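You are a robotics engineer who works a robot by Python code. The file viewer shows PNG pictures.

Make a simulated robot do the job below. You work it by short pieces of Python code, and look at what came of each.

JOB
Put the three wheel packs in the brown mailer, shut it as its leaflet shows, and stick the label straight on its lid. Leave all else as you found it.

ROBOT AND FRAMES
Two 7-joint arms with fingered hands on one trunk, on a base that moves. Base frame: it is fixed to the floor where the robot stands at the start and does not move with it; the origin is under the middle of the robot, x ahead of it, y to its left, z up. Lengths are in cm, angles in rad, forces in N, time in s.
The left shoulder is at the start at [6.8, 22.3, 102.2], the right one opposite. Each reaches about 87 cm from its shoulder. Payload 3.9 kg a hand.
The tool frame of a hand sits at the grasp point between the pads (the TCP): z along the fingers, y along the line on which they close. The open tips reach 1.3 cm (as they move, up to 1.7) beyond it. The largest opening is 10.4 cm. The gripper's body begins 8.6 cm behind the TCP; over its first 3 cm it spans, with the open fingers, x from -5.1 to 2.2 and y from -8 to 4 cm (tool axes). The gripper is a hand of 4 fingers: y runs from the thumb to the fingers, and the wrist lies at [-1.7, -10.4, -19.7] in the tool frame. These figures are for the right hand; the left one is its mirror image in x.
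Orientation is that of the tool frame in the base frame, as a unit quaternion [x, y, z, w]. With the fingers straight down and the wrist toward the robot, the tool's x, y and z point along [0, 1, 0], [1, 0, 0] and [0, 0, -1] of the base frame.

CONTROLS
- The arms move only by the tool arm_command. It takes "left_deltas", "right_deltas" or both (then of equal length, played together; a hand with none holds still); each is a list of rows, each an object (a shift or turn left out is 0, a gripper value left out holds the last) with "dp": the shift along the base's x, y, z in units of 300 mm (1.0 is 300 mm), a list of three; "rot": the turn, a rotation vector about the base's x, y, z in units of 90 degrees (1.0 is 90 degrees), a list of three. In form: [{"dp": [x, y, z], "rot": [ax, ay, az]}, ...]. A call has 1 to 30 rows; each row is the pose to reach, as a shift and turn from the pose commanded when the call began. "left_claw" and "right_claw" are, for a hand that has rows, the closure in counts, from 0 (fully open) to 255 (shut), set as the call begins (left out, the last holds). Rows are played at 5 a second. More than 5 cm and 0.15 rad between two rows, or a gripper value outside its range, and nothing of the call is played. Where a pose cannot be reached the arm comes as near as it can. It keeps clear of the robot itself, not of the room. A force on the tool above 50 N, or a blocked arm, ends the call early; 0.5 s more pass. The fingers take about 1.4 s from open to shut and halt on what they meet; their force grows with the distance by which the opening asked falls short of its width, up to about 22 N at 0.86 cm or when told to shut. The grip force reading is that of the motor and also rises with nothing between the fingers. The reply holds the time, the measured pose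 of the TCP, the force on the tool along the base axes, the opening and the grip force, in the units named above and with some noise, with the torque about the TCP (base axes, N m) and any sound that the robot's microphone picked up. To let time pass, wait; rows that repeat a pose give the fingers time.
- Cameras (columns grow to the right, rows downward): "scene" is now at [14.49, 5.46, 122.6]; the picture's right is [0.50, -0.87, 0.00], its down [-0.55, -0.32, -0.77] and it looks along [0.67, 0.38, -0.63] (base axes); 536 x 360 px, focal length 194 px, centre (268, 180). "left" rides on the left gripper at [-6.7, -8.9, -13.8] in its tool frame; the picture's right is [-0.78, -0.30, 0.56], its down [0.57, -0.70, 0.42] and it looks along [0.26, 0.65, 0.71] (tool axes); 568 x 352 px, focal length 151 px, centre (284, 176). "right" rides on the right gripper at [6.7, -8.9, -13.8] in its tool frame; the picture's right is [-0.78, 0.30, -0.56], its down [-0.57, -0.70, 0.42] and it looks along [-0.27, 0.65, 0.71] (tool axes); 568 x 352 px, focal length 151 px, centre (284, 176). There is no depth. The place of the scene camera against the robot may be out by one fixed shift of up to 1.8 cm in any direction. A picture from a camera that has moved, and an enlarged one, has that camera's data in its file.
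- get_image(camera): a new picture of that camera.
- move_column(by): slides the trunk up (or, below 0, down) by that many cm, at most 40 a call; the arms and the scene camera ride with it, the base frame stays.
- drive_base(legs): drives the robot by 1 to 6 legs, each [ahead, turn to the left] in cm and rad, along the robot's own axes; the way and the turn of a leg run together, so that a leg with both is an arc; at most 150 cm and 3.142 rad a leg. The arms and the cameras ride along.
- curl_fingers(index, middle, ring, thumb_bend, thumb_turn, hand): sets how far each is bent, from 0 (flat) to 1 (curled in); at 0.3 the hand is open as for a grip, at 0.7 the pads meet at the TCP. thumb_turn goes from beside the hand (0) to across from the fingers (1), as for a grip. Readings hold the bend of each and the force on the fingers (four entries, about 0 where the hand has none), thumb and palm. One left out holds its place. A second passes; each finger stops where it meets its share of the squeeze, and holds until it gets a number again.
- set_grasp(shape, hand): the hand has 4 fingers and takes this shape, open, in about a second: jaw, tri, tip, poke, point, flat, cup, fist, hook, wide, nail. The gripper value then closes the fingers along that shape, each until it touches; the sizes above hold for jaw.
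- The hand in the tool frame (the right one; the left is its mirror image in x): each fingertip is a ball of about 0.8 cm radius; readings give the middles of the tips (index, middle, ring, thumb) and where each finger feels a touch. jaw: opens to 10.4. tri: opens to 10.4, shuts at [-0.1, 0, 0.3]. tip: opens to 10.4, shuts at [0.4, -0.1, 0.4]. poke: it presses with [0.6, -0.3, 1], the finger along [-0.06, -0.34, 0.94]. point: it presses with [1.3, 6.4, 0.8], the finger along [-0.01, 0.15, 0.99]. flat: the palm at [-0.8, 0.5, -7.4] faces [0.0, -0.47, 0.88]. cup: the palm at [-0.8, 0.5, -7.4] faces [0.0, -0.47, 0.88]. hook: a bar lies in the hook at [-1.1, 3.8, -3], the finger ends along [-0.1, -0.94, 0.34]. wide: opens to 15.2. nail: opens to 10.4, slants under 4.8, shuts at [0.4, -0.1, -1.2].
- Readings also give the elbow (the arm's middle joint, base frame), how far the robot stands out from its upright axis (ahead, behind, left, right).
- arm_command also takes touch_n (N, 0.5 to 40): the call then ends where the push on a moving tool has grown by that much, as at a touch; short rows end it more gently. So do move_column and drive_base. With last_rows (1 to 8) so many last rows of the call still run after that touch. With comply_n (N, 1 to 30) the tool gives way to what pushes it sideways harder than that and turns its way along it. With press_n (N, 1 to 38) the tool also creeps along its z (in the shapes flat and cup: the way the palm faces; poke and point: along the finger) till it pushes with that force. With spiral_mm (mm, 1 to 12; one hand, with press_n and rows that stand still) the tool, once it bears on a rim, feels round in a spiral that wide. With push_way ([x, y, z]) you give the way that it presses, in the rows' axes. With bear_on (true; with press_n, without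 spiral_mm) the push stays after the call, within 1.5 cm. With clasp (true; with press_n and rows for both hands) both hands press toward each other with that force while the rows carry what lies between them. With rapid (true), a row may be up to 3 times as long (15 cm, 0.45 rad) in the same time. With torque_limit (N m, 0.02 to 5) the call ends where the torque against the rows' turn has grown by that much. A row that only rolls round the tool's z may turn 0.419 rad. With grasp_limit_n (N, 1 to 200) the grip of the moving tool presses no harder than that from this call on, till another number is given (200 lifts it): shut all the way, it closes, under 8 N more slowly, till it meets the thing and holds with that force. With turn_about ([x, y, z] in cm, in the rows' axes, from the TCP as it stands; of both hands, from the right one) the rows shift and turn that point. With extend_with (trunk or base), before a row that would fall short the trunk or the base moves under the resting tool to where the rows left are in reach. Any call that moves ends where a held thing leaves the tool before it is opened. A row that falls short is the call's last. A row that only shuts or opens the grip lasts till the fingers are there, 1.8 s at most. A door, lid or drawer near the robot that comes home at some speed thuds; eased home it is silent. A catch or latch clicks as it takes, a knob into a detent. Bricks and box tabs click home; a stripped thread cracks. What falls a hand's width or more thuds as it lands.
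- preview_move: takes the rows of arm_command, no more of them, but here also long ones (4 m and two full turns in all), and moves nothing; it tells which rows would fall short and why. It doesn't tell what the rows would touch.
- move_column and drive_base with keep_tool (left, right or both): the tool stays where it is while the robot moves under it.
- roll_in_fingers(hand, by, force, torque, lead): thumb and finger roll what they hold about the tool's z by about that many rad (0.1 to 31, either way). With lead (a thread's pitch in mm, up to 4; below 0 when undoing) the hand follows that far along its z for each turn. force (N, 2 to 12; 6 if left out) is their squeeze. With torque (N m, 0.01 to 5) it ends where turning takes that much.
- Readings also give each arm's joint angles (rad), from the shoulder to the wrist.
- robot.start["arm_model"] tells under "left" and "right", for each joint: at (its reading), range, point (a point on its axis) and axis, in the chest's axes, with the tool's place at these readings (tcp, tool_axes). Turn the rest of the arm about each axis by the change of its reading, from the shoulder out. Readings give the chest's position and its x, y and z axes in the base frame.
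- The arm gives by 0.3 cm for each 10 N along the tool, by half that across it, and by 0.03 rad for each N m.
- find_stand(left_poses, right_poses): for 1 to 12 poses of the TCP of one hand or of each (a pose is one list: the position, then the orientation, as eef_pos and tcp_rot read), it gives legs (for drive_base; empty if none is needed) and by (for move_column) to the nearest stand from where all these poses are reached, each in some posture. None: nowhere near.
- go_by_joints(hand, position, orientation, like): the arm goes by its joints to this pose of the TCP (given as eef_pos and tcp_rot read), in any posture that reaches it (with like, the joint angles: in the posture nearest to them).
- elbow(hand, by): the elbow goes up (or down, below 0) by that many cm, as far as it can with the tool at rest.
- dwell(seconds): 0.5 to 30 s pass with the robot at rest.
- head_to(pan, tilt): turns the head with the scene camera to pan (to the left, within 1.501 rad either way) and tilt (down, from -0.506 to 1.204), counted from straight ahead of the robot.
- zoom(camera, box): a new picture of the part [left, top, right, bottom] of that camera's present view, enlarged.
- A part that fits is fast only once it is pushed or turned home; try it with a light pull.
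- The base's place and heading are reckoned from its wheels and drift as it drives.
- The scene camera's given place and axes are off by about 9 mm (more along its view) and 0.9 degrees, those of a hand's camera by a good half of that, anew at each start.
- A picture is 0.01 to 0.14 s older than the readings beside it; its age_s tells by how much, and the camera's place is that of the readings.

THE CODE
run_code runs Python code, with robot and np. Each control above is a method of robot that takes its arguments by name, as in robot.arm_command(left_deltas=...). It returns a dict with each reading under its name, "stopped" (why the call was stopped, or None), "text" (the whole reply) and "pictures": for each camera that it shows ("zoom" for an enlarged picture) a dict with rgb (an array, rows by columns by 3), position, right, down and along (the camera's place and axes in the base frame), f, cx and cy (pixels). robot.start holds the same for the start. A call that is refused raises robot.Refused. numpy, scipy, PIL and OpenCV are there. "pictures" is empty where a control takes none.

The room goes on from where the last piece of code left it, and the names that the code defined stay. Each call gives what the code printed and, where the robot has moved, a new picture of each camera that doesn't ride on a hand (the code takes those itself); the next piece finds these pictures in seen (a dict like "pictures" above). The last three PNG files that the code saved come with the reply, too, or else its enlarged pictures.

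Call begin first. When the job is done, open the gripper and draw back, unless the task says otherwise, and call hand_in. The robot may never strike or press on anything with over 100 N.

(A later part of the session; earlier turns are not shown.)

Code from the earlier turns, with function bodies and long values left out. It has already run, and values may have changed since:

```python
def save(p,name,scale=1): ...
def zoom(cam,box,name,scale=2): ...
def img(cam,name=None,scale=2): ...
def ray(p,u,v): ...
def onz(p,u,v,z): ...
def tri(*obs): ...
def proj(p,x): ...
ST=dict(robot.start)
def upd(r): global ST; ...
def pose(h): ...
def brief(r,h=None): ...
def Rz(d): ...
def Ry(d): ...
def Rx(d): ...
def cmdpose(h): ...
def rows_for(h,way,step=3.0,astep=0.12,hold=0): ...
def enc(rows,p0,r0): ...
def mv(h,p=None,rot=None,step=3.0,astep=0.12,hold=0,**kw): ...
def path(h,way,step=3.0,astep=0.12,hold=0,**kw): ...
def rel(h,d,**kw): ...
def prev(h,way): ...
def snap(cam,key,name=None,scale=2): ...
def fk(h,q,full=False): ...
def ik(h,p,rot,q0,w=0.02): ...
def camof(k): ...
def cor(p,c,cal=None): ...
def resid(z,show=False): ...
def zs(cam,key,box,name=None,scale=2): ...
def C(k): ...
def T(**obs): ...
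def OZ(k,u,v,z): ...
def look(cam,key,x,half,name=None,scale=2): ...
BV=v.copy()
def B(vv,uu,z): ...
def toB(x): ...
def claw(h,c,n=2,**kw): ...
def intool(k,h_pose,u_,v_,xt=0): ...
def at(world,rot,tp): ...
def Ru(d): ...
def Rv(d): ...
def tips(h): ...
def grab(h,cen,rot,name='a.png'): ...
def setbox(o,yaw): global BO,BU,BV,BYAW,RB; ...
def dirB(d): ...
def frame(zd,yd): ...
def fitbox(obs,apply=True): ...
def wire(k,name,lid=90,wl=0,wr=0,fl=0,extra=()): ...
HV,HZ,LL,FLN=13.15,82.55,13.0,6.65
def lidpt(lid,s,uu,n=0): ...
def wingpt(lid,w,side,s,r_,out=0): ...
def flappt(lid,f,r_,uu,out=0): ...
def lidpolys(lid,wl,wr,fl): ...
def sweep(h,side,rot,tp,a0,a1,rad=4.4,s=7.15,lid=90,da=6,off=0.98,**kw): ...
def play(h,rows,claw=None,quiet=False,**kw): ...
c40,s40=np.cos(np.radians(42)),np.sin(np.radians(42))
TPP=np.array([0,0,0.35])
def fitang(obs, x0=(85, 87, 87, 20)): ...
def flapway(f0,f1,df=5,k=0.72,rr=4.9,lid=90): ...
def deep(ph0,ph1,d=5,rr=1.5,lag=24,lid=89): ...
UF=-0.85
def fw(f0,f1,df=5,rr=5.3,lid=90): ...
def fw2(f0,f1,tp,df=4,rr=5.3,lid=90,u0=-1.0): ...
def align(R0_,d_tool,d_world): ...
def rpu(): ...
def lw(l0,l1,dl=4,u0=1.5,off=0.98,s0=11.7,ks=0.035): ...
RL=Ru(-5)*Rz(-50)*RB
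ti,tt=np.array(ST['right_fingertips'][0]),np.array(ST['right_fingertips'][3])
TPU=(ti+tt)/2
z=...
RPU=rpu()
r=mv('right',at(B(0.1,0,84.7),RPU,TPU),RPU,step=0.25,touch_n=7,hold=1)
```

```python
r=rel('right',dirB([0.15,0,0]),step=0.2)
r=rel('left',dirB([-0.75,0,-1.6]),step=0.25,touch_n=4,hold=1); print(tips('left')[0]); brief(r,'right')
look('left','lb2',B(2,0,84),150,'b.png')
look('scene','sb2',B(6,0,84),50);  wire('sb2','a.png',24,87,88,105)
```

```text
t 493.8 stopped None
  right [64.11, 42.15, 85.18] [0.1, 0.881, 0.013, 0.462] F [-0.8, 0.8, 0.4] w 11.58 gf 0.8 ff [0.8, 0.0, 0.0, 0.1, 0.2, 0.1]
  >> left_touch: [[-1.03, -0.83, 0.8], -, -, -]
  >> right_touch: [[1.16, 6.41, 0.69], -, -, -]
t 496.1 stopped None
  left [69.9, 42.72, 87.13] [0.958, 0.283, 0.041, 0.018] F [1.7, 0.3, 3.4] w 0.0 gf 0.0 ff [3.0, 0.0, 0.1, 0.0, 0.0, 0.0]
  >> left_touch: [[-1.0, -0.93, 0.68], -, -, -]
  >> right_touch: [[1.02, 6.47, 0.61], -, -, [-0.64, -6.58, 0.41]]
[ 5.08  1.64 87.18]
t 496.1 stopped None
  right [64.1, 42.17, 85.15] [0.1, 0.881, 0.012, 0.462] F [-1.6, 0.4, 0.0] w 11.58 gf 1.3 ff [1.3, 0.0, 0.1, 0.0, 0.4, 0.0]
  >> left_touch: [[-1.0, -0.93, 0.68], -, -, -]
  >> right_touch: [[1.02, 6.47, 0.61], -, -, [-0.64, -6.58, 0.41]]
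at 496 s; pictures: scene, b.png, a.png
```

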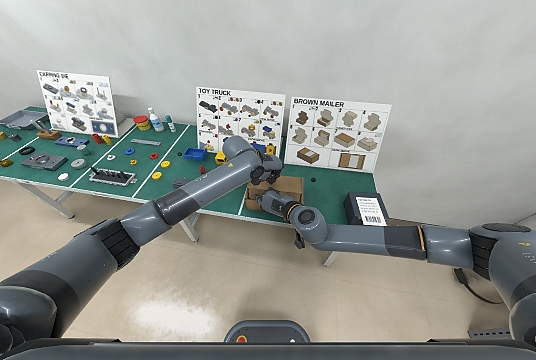

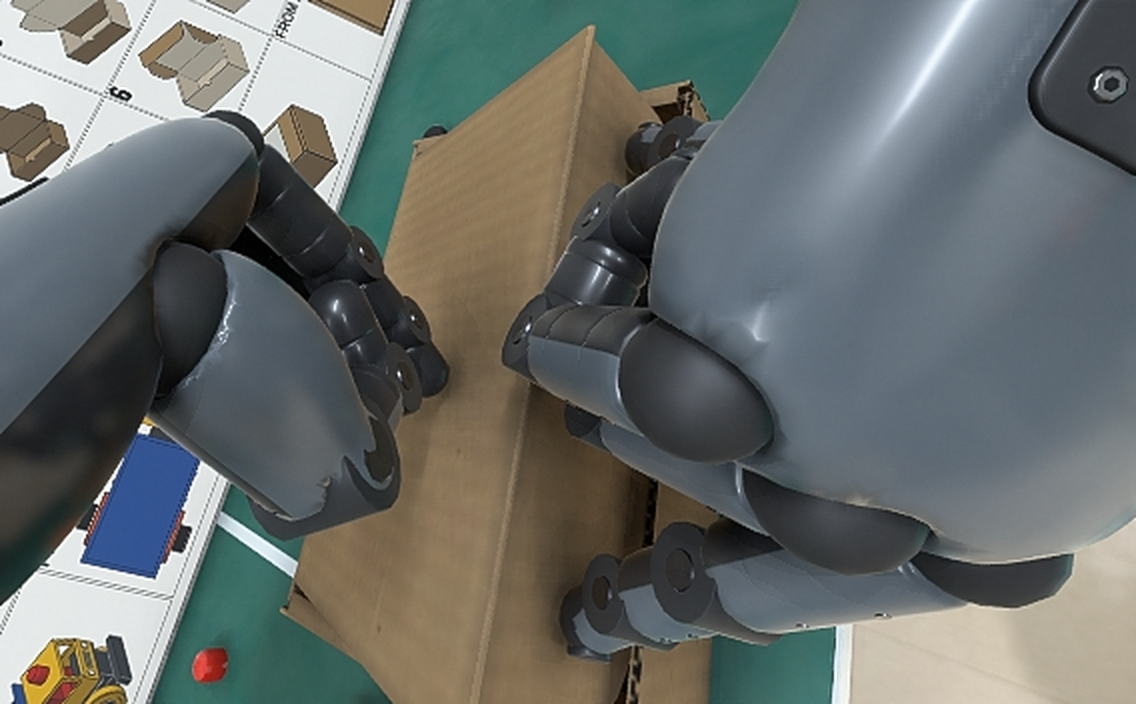

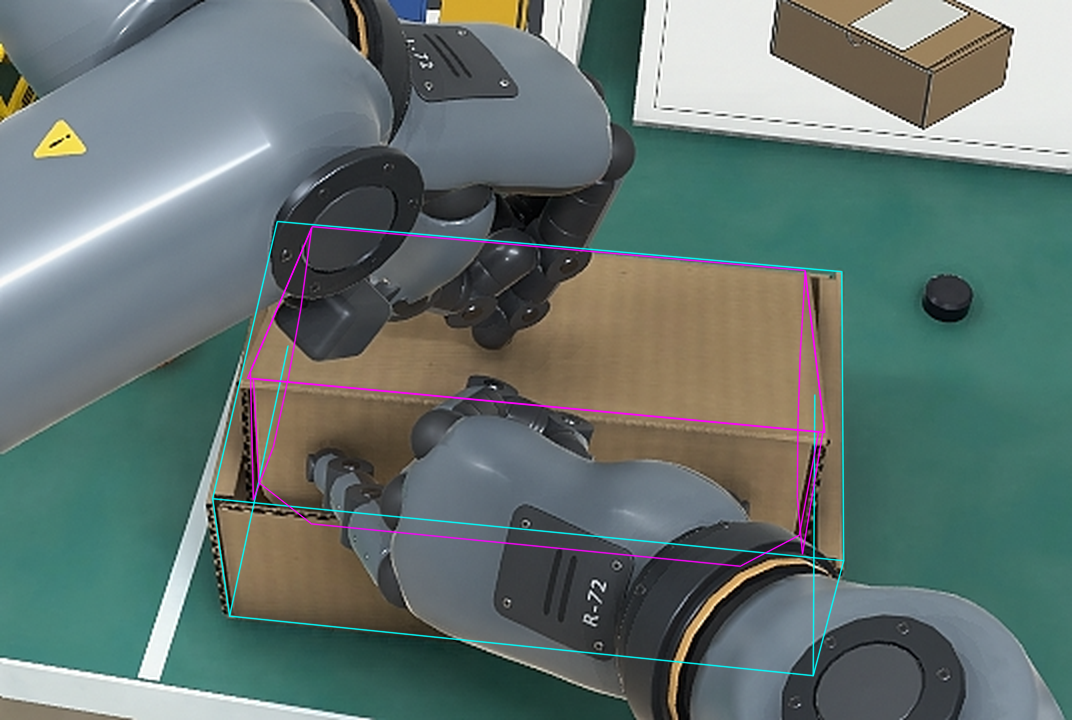

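```python
r=rel('right',dirB([-4,-1,0]),step=0.8)
r=rel('right',dirB([-2,-8,4]),step=2)
r=rel('left',dirB([-0.75,0,-2.6]),step=0.3,touch_n=7); print(tips('left')[0])
if not r['stopped']: r=rel('left',dirB([-0.1,0,-1.6]),step=0.2,touch_n=6,hold=1); print(tips('left')[0])
print([l for l in r['text'].split('\n') if 'ound' in l or 'heard' in l])
look('left','lb2',B(4,0,83),170,'b.png')
look('right','rb3',B(4,0,83),150,'c.png')
look('scene','sb2',B(6,0,82),50,'a.png')
```

```text
t 496.9 stopped stopped in row 3 (right hand): the held thing left the tool; the commanded pose is now the measured one
  right [63.48, 41.92, 85.07] [0.101, 0.88, 0.011, 0.463] F [0.4, 1.2, -0.4] w 11.67 gf 0.2 ff [0.0, 0.0, 0.1, 0.0, 0.0, 0.1]
  >> left_touch: [[-0.98, -1.03, 0.68], -, -, -]
  >> stopped in row 3 (right hand): the held thing left the tool; the commanded pose is now the measured one
t 498.4 stopped None
  right [60.85, 34.25, 89.13] [0.102, 0.88, 0.012, 0.463] F [-0.5, -0.7, 0.3] w 11.69 gf 0.1 ff [0.0, 0.1, 0.0, 0.1, 0.1, 0.1]
  >> left_touch: [[-1.03, -0.89, 0.82], -, -, -]
t 500.9 stopped None
  left [69.12, 42.85, 84.35] [0.958, 0.284, 0.042, 0.018] F [0.4, 1.5, 0.7] w 0.0 gf 0.1 ff [1.5, 0.1, 0.0, 0.0, 0.0, 0.0]
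  >> left_touch: [[-1.06, -0.76, 0.83], -, -, -]
[ 4.33  1.58 84.3 ]
t 503.0 stopped None
  left [69.11, 42.74, 83.09] [0.958, 0.284, 0.042, 0.017] F [0.1, -0.6, 5.3] w 0.0 gf 0.2 ff [4.2, 0.0, 0.0, 0.0, 0.0, 0.1]
  >> left_touch: [[-1.02, -0.75, 0.83], -, -, -]
[ 4.35  1.54 83.16]
[]
at 503 s; pictures: scene, b.png, c.png, a.png
```

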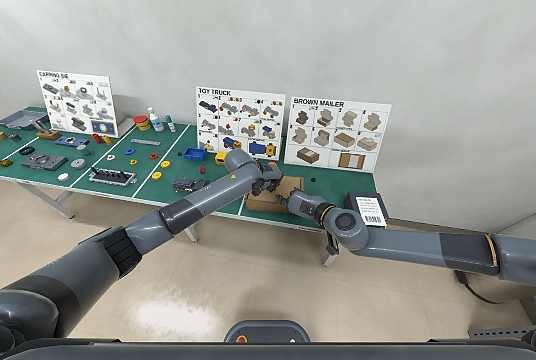

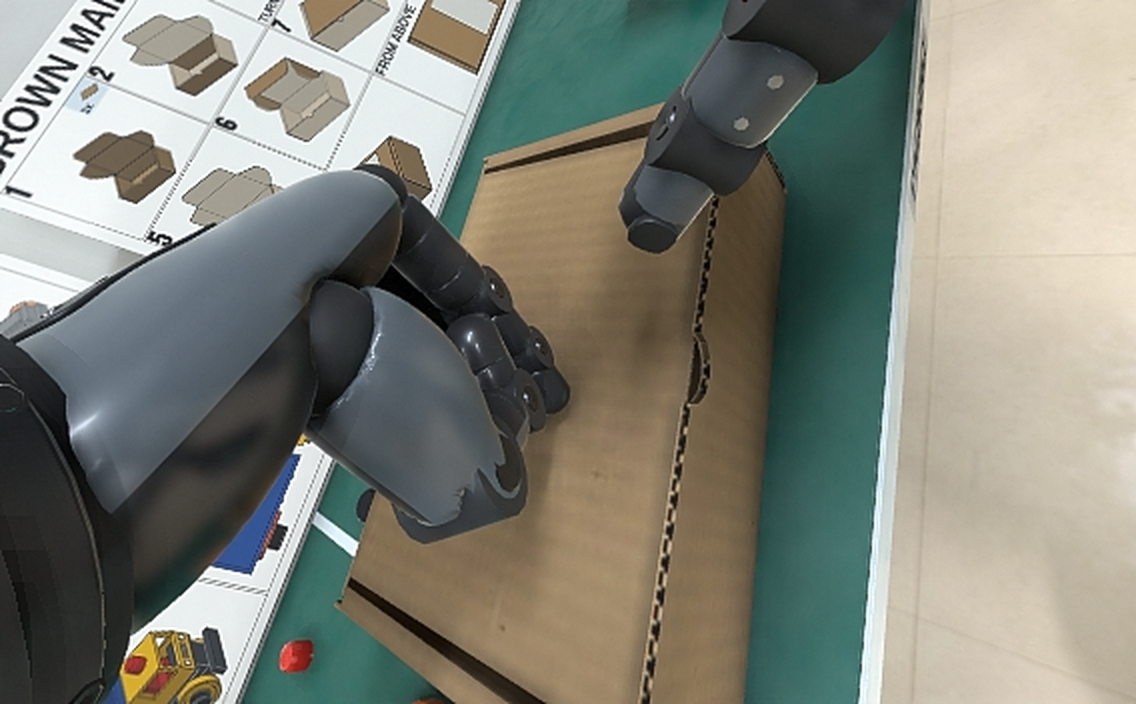

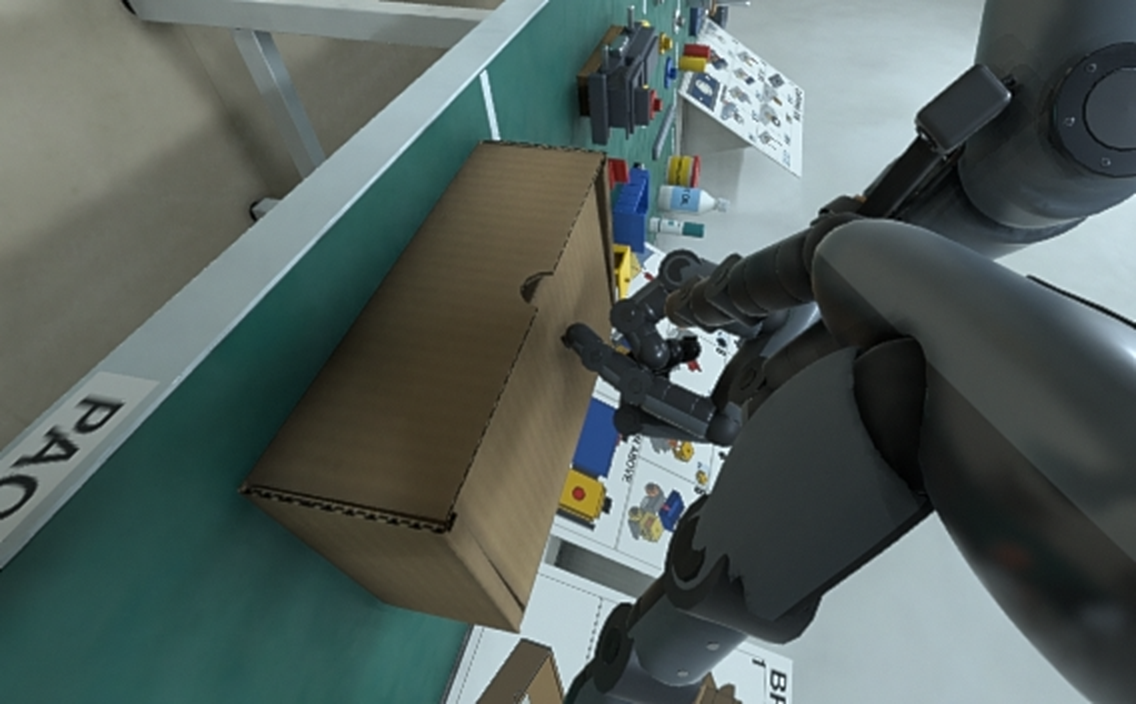

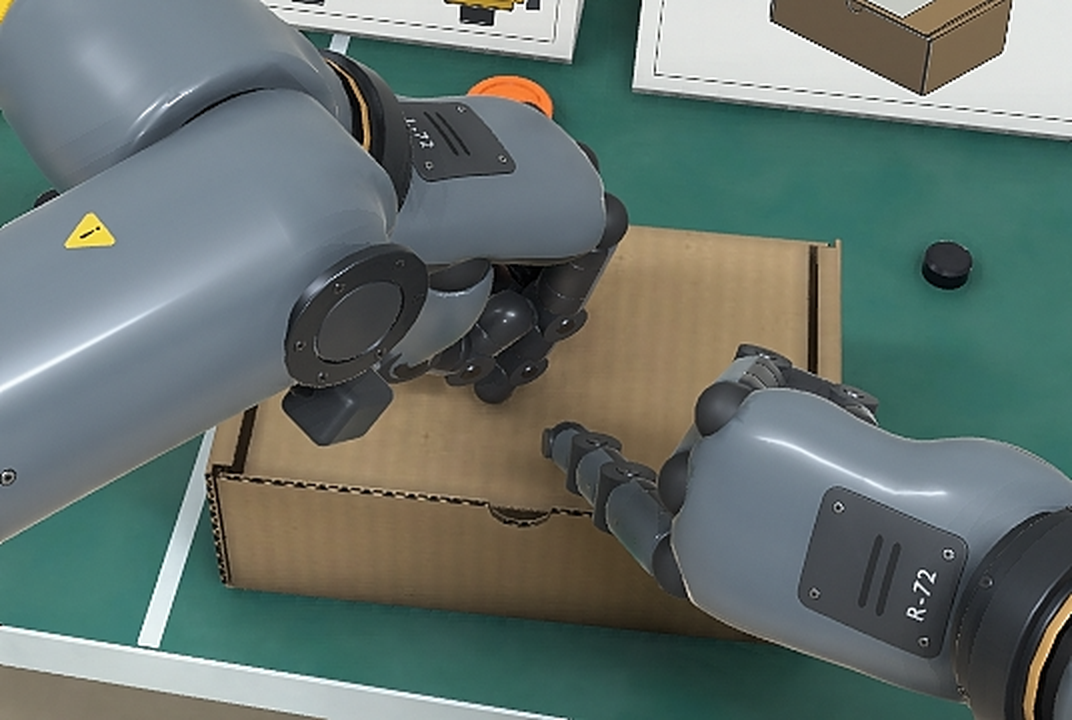

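```python
r=upd(robot.dwell(seconds=5)); brief(r,'left')
for i in range(5):
    r=rel('left',[0,0,0.4],step=0.4,hold=1,quiet=True); print(tips('left')[0],ST['left_finger forces'][0])
look('right','rb3',B(4,0,83),150,'c.png')
look('scene','sb2',B(6,0,82),50,'a.png')
```

```text
t 508.0 stopped None
  left [69.13, 42.77, 83.15] [0.958, 0.284, 0.042, 0.017] F [0.7, -0.9, 5.0] w 0.0 gf 0.1 ff [4.5, 0.0, 0.0, 0.0, 0.1, 0.0]
  >> left_touch: [[-1.02, -0.79, 0.77], -, -, -]
[ 4.41  1.49 83.09] 0.5
[ 4.32  1.48 83.76] 1.0
[ 4.26  1.49 84.06] 0.4
[ 4.44  1.26 84.43] 1.2
[ 4.68  1.05 84.65] 0.7
at 512 s; pictures: scene, c.png, a.png
```

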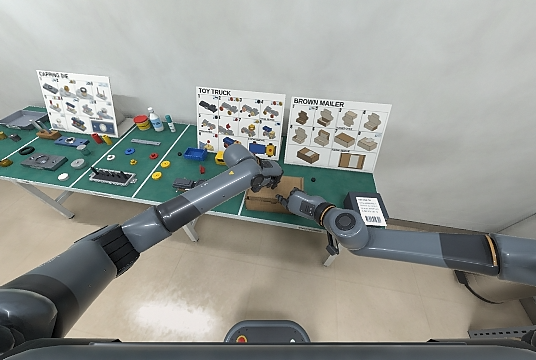

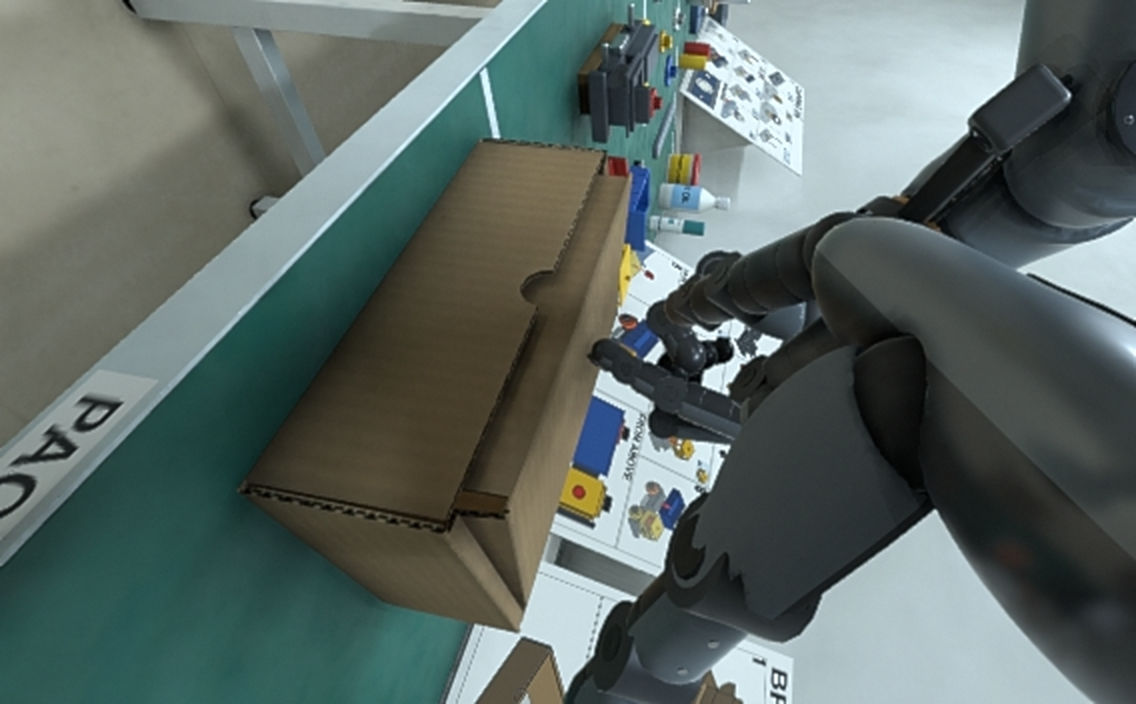

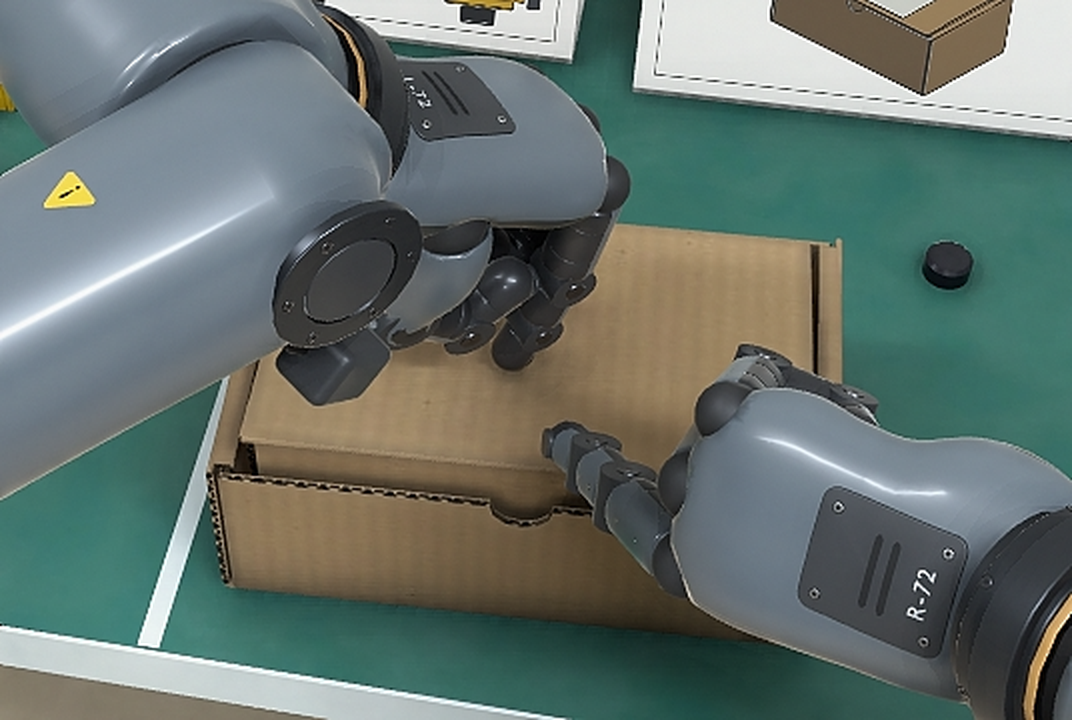

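```python
r=rel('right',dirB([-3,-4,1]),step=2)
tl=np.array(ST['left_fingertips'][0])
r=path('left',[(at(B(3.5,0.8,85.2),RL,tl),RL),(at(B(1.8,0.3,85.5),RL,tl),RL)],step=0.5)
r=mv('left',at(B(1.8,0.3,83.2),RL,tl),RL,step=0.3,touch_n=8); print(tips('left')[0])
p,r_=pose('left'); r=play('left',[(p,r_)]*10,press_n=12,bear_on=True,push_way=[0,0,-1]); print(tips('left')[0]); print(r['text'][-400:])
for i in range(2):
    r=upd(robot.dwell(seconds=30)); print(r['left_wrist_force'],tips('left')[0])
look('right','rb3',B(4,0,83),150,'b.png')
p=pose('left')[0]
for i in range(1,6):
    r=mv('left',p+[0,0,0.45*i],RL,step=0.5,hold=1,quiet=True); print(tips('left')[0],ST['left_finger forces'][0])
look('right','rb3',B(4,0,83),150,'c.png')
```

```text
t 513.3 stopped None
  right [57.36, 30.51, 90.08] [0.101, 0.881, 0.011, 0.463] F [0.3, 0.3, 0.4] w 11.69 gf 0.0 ff [0.0, 0.1, 0.1, 0.0, 0.1, 0.1]
  >> left_touch: [[-1.09, 0.2, 1.19], -, -, -]
t 515.0 stopped None
  left [66.01, 42.24, 85.79] [0.959, 0.282, 0.04, 0.016] F [0.9, -0.2, 0.5] w 0.0 gf 0.1 ff [0.0, 0.0, 0.2, 0.0, 0.0, 0.1]
t 517.0 stopped None
  left [66.08, 42.8, 83.45] [0.959, 0.282, 0.04, 0.016] F [0.0, 0.2, 1.3] w 0.0 gf 0.1 ff [1.0, 0.1, 0.0, 0.0, 0.1, 0.1]
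  >> left_touch: [[-1.05, 0.21, 1.26], -, -, -]
[ 1.71  0.69 83.  ]
t 519.5 stopped None
  left [66.17, 42.55, 83.3] [0.958, 0.281, 0.041, 0.021] F [1.1, 0.5, 11.9] w 0.0 gf 0.0 ff [12.9, 0.0, 0.1, 0.1, 0.0, 0.0]
  >> left_touch: [[-1.11, -0.02, 1.08], -, -, -]
[ 1.7   0.55 83.05]
-0.986, -0.499, 0.997]
right_elbow: [26.83, -5.85, 117.33]
left joints allow a turn about the tool's z of: [1.92, -1.222]
trunk travel left (down, up): [-69.1, 24.9]
robot x, y, heading: [9.97, 42.77, 0.016]
stands out: [61.1, 23.9, 40.2, 56.4]
chest position: [10.03, 42.77, 123.93]
chest axes: [[0.9998, 0.0186, 0.001], [-0.0186, 0.9998, 0.0001], [-0.001, -0.0001, 1.0]]
head pan, tilt: [0.0, 0.85]
[0.0, -2.9, 11.5] [ 1.37  1.07 82.9 ]
[1.6, -1.9, 11.2] [ 1.26  1.12 82.67]
[ 1.35  1.15 82.67] 6.2
[ 1.4   0.94 83.05] 1.1
[ 1.86  0.39 83.5 ] 0.4
[ 1.79  0.15 83.92] 0.7
[ 1.84  0.36 84.55] 0.2
at 584 s; pictures: scene, b.png, c.png
```

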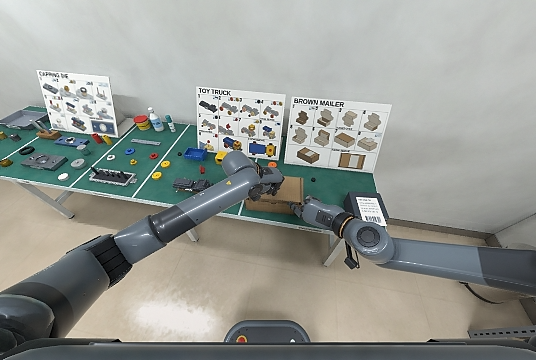

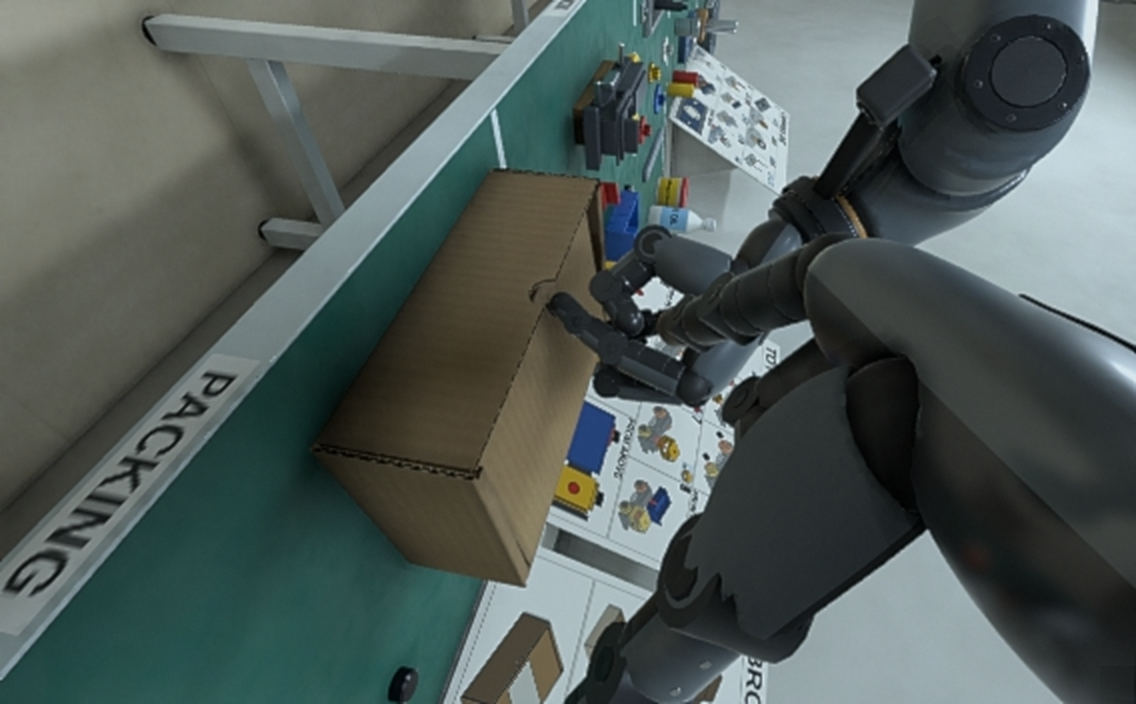

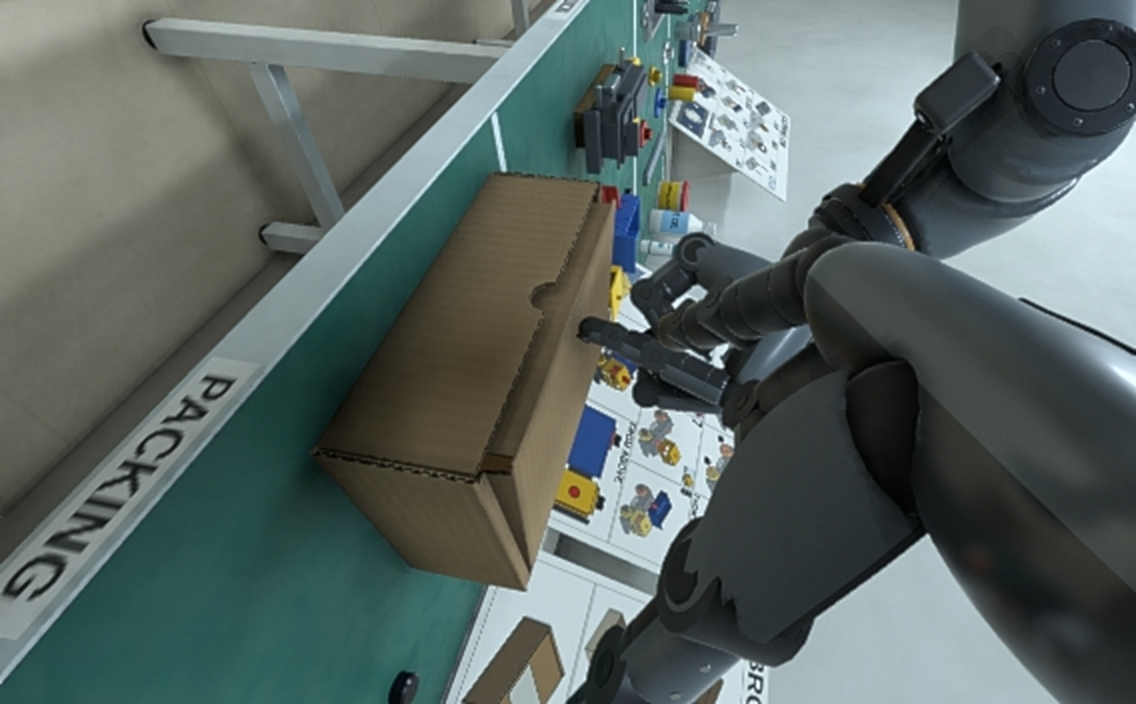

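```python
r=rel('left',dirB([0.5,0,4]),step=0.5)
r=mv('left',B(4,14,97),RL,step=2.5)
look('right','rb3',B(4,0,83),150,'b.png')
r=upd(robot.dwell(seconds=20))
look('right','rb4',B(4,0,83),150,'c.png')
look('scene','sb2',B(6,0,82),50,'a.png')
```

```text
t 585.8 stopped None
  left [66.55, 42.75, 88.72] [0.959, 0.282, 0.037, 0.021] F [0.4, 0.2, 0.6] w 0.0 gf 0.0 ff [0.1, 0.0, 0.0, 0.0, 0.1, 0.1]
t 587.7 stopped None
  left [68.95, 55.59, 97.0] [0.958, 0.282, 0.04, 0.018] F [0.9, -0.4, -1.2] w 0.0 gf 0.1 ff [0.1, 0.0, 0.1, 0.1, 0.1, 0.0]
at 608 s; pictures: scene, b.png, c.png, a.png
```

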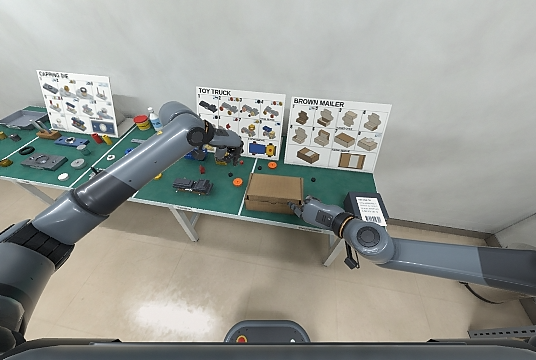

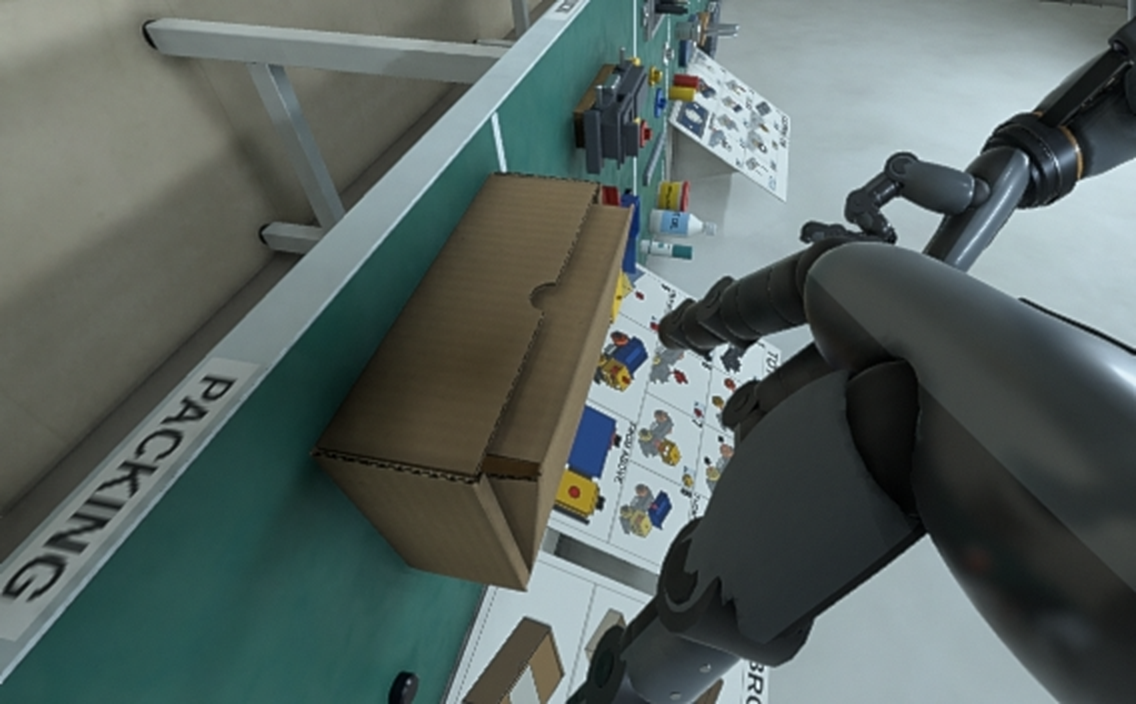

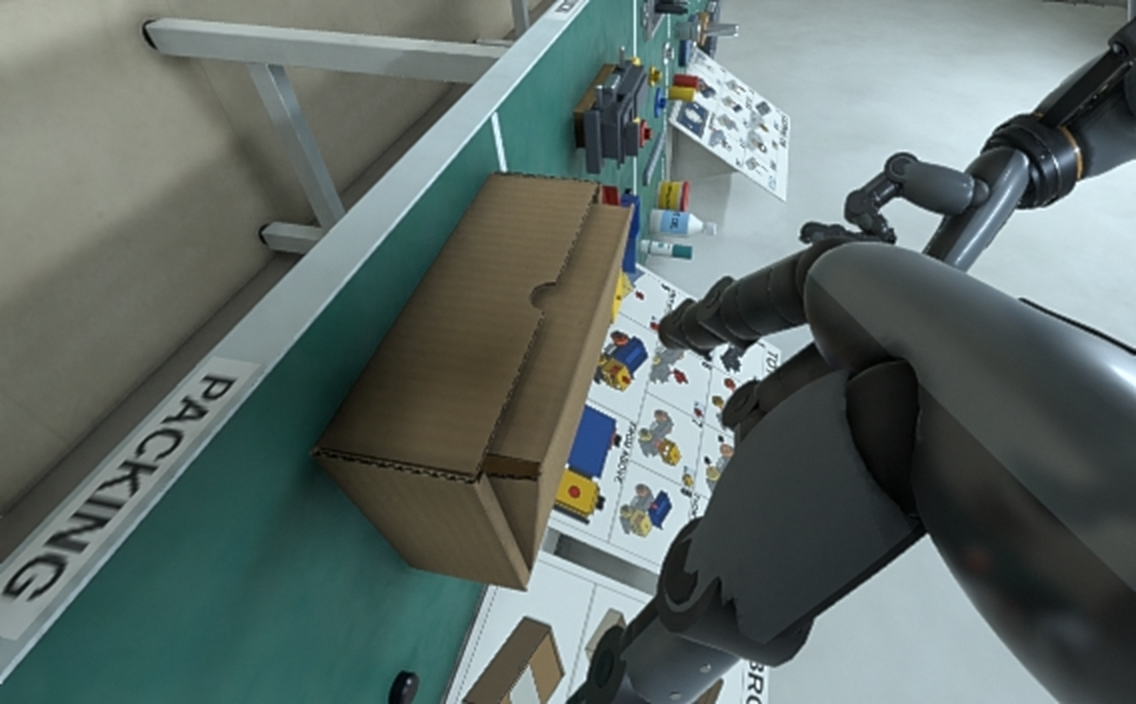

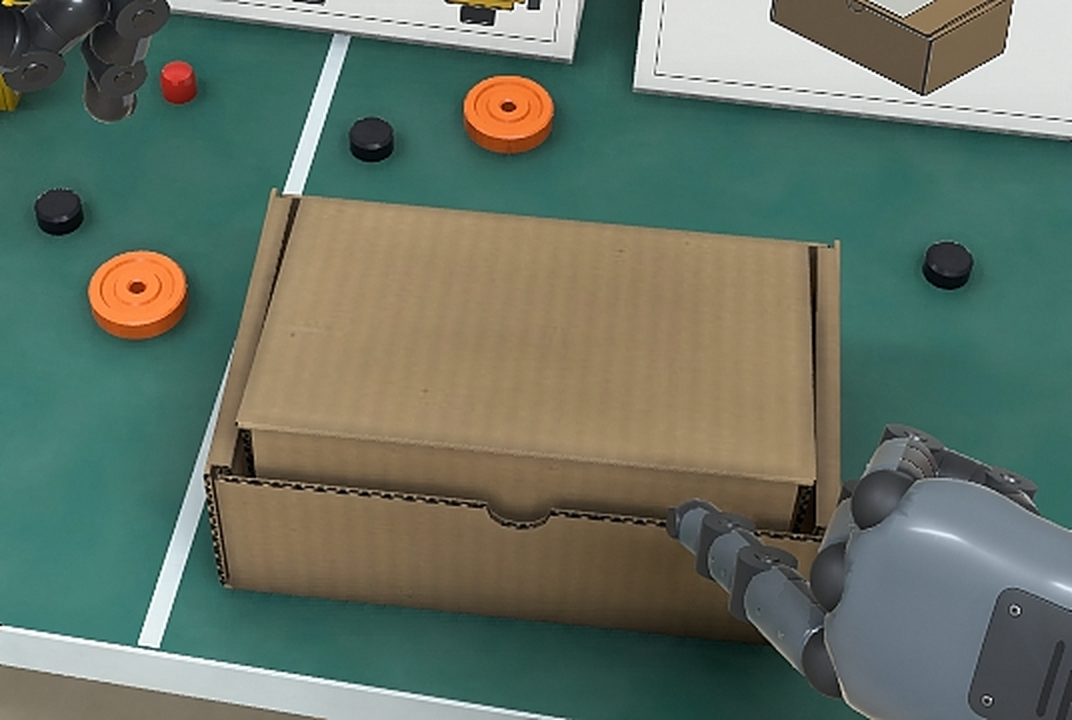

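```python
fitbox([('sb2','FLt',(205,474)),('sb2','FLb',(225,587)),('sb2','BRt',(840,241)),('sb2','BLt',(272,189)),('rb4','FRt',(477,482)),('rb4','FRb',(312,457)),('rb4','FLb',(497,172))])
z=fitang([('sb2','cL',(238,424)),('sb2','cR',(814,481)),('rb4','cR',(540,478)),('rb4','cL',(632,208))],x0=(11,87,87,100))
r=upd(robot.set_grasp(shape='jaw',hand='left'))
r=mv('left',B(7,20,94),frame([0,-c40,-s40],[1,0,0]),step=2.5)
r=upd(robot.curl_fingers(hand='left',index=0.55,middle=1,ring=1,thumb_bend=0.55,thumb_turn=1)); r=upd(robot.dwell(seconds=2.5)); print(r['left_fingertips'])
li,lt=np.array(r['left_fingertips'][0]),np.array(r['left_fingertips'][3]); TH=(li+lt)/2
RH=Ru(1.5)*align(frame([0,-c40,-s40],[1,0,0]),li-lt,BV)
r=path('left',[(at(B(7,12,87),RH,TH),RH),(at(B(7,10.7,84.5),RH,TH),RH)],step=1.5,touch_n=4); print(tips('left'))
look('scene','sb2',B(6,0,82),50); wire('sb2','a.png',z[0],88,88,100)
look('left','lb2',B(6,9,83),150,'b.png')
```

```text
box [63.53 42.11 -5.22] res [0.17 0.   0.09 0.09 0.08 0.18 0.37]
lid,wl,wr,fl [ 10.2  87.   87.  100. ] maxres 0.44
t 611.4 stopped None
  left [72.33, 61.26, 94.23] [0.675, 0.618, -0.298, 0.271] F [0.0, -0.2, -0.5] w 10.36 gf 0.1 ff [0.1, 0.1, 0.1, 0.0, 0.0, 0.0]
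[[-1.09, 4.74, 0.58], [1.12, -1.36, -2.69], [2.89, -1.71, -2.3], [-0.04, -2.75, 0.27]]
t 620.9 stopped None
  left [70.13, 52.74, 84.63] [0.621, 0.669, -0.314, 0.259] F [0.3, 0.8, 0.4] w 4.83 gf 0.5 ff [0.0, 0.1, 0.0, 0.0, 0.8, 0.1]
  >> left_touch: [-, -, -, [-0.31, -3.21, 1.3]]
[[ 9.17 10.49 84.59]
 [ 4.63 15.93 87.65]
 [ 3.97 17.55 86.62]
 [ 2.9  10.63 84.75]]
at 621 s; pictures: scene, a.png, b.png
```

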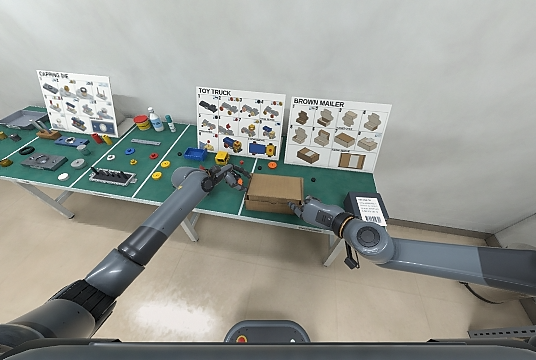

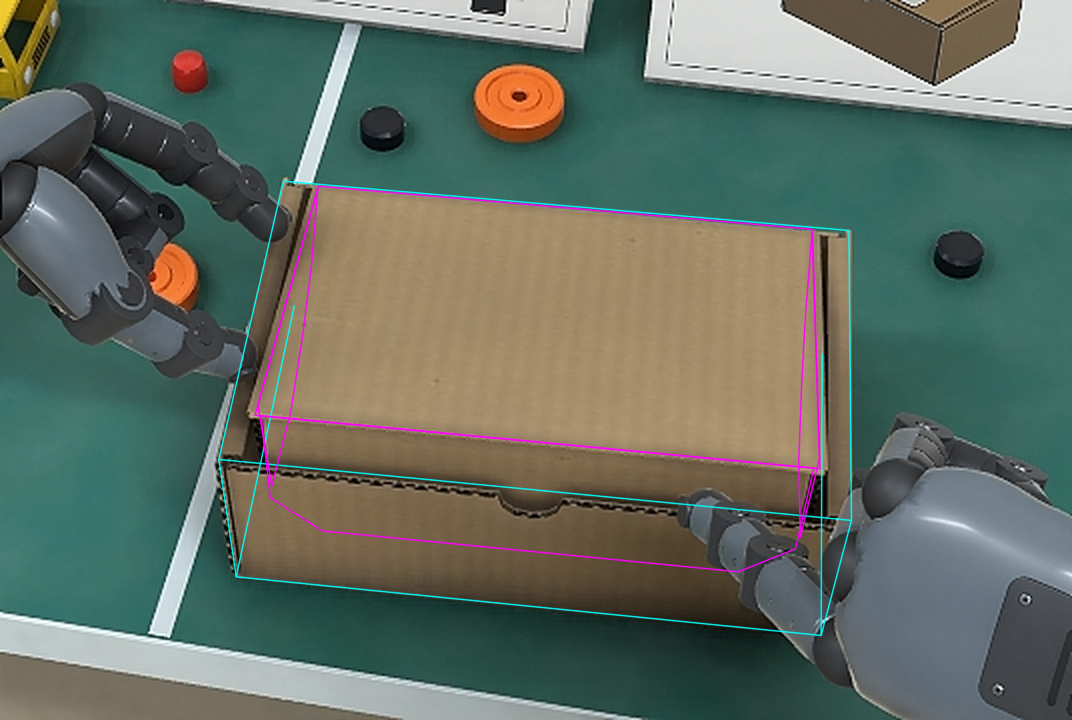

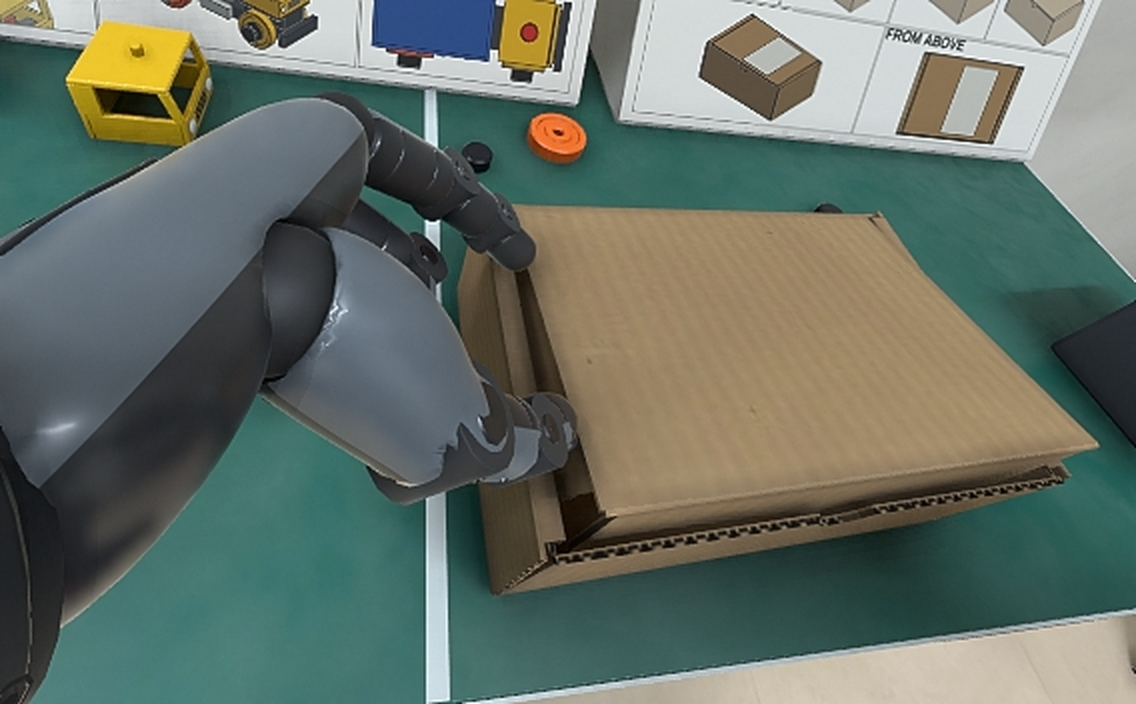

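```python
r=robot.dwell(seconds=0.5); upd(r)
print(r['text'])
```

```text
t: 621.4
left_eef_pos: [70.13, 52.73, 84.61]
left_tcp_rot: [0.621, 0.67, -0.315, 0.258]
left_wrist_force: [-0.8, -0.4, 0.0]
left_mean force: [0.09, 0.91, 0.24]
left_wrist_torque: [0.0, -0.02, -0.02]
left_gripper_width: 4.84
left_gripper_force: 0.7
left_shape: fingers
left_bend: [0.48, 1.0, 1.0, 0.54, 1.0]
left_finger forces: [0.0, 0.0, 0.0, 0.0, 0.5, 0.0]
left_fingertips: [[-0.98, 3.44, 0.63], [1.04, -0.69, -5.57], [2.97, -1.05, -6.1], [0.0, -2.9, 0.21]]
left_touch: [-, -, -, [-0.32, -3.24, 1.3]]
left_joint angles: [0.255, 0.504, -0.449, 1.656, 0.92, -0.773, 0.714]
left_elbow: [26.75, 77.85, 99.6]
right_eef_pos: [57.52, 30.54, 90.26]
right_tcp_rot: [0.1, 0.881, 0.012, 0.462]
right_wrist_force: [0.2, -0.2, 0.3]
right_mean force: [-0.03, 0.39, 0.01]
right_wrist_torque: [0.01, 0.0, -0.03]
right_gripper_width: 11.69
right_gripper_force: 0.0
right_shape: fingers
right_bend: [0.26, 1.0, 1.0, 0.22, 1.0]
right_finger forces: [0.1, 0.0, 0.0, 0.0, 0.1, 0.0]
right_fingertips: [[1.26, 6.41, 0.13], [-1.14, -0.71, -5.67], [-3.04, -1.01, -6.12], [-0.37, -6.71, -0.16]]
right_joint angles: [0.469, 1.361, -1.347, 2.159, -0.986, -0.499, 0.997]
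right_elbow: [26.83, -5.85, 117.33]
trunk travel left (down, up): [-69.1, 24.9]
robot x, y, heading: [9.97, 42.77, 0.016]
stands out: [65.6, 23.9, 42.4, 56.4]
chest position: [10.05, 42.93, 123.74]
chest axes: [[0.9998, 0.0189, -0.0002], [-0.0189, 0.9998, 0.0], [0.0002, 0.0, 1.0]]
head pan, tilt: [0.0, 0.85]
at 621 s; pictures: scene
```

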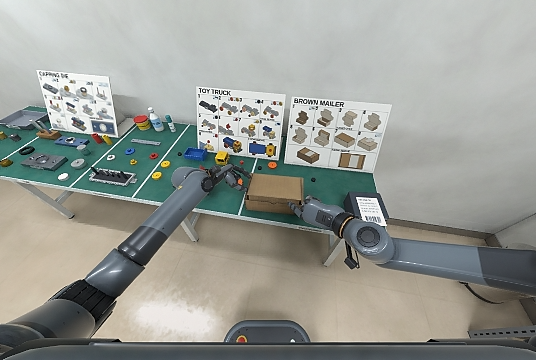

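```python
zs('scene','leaf',[280,92,396,176],'a.png',2)
zs('scene','box0',[215,150,335,230],'b.png',2)
p=img('right'); save(p,'c.png',2)
print(tips('left'),tips('right'))
print(TH,TPU,RPU.as_quat(),RH.as_quat(),LL,HV,HZ,UF,TPP)
```

```text
[[ 9.17 10.48 84.56]
 [ 4.64 15.92 87.64]
 [ 3.97 17.54 86.61]
 [ 2.75 10.67 84.76]] [[ -5.06  -5.55  89.89]
 [ -8.98 -12.95  94.35]
 [ -8.3  -13.51  96.12]
 [ -5.36 -18.77  89.89]]
[-0.565  0.995  0.425] [0.47  0.065 0.015] [0.102 0.88  0.01  0.463] [ 0.621  0.671 -0.313  0.257] 13.0 13.15 82.55 -0.85 [0.   0.   0.35]
at 621 s; pictures: a.png, b.png, c.png
```

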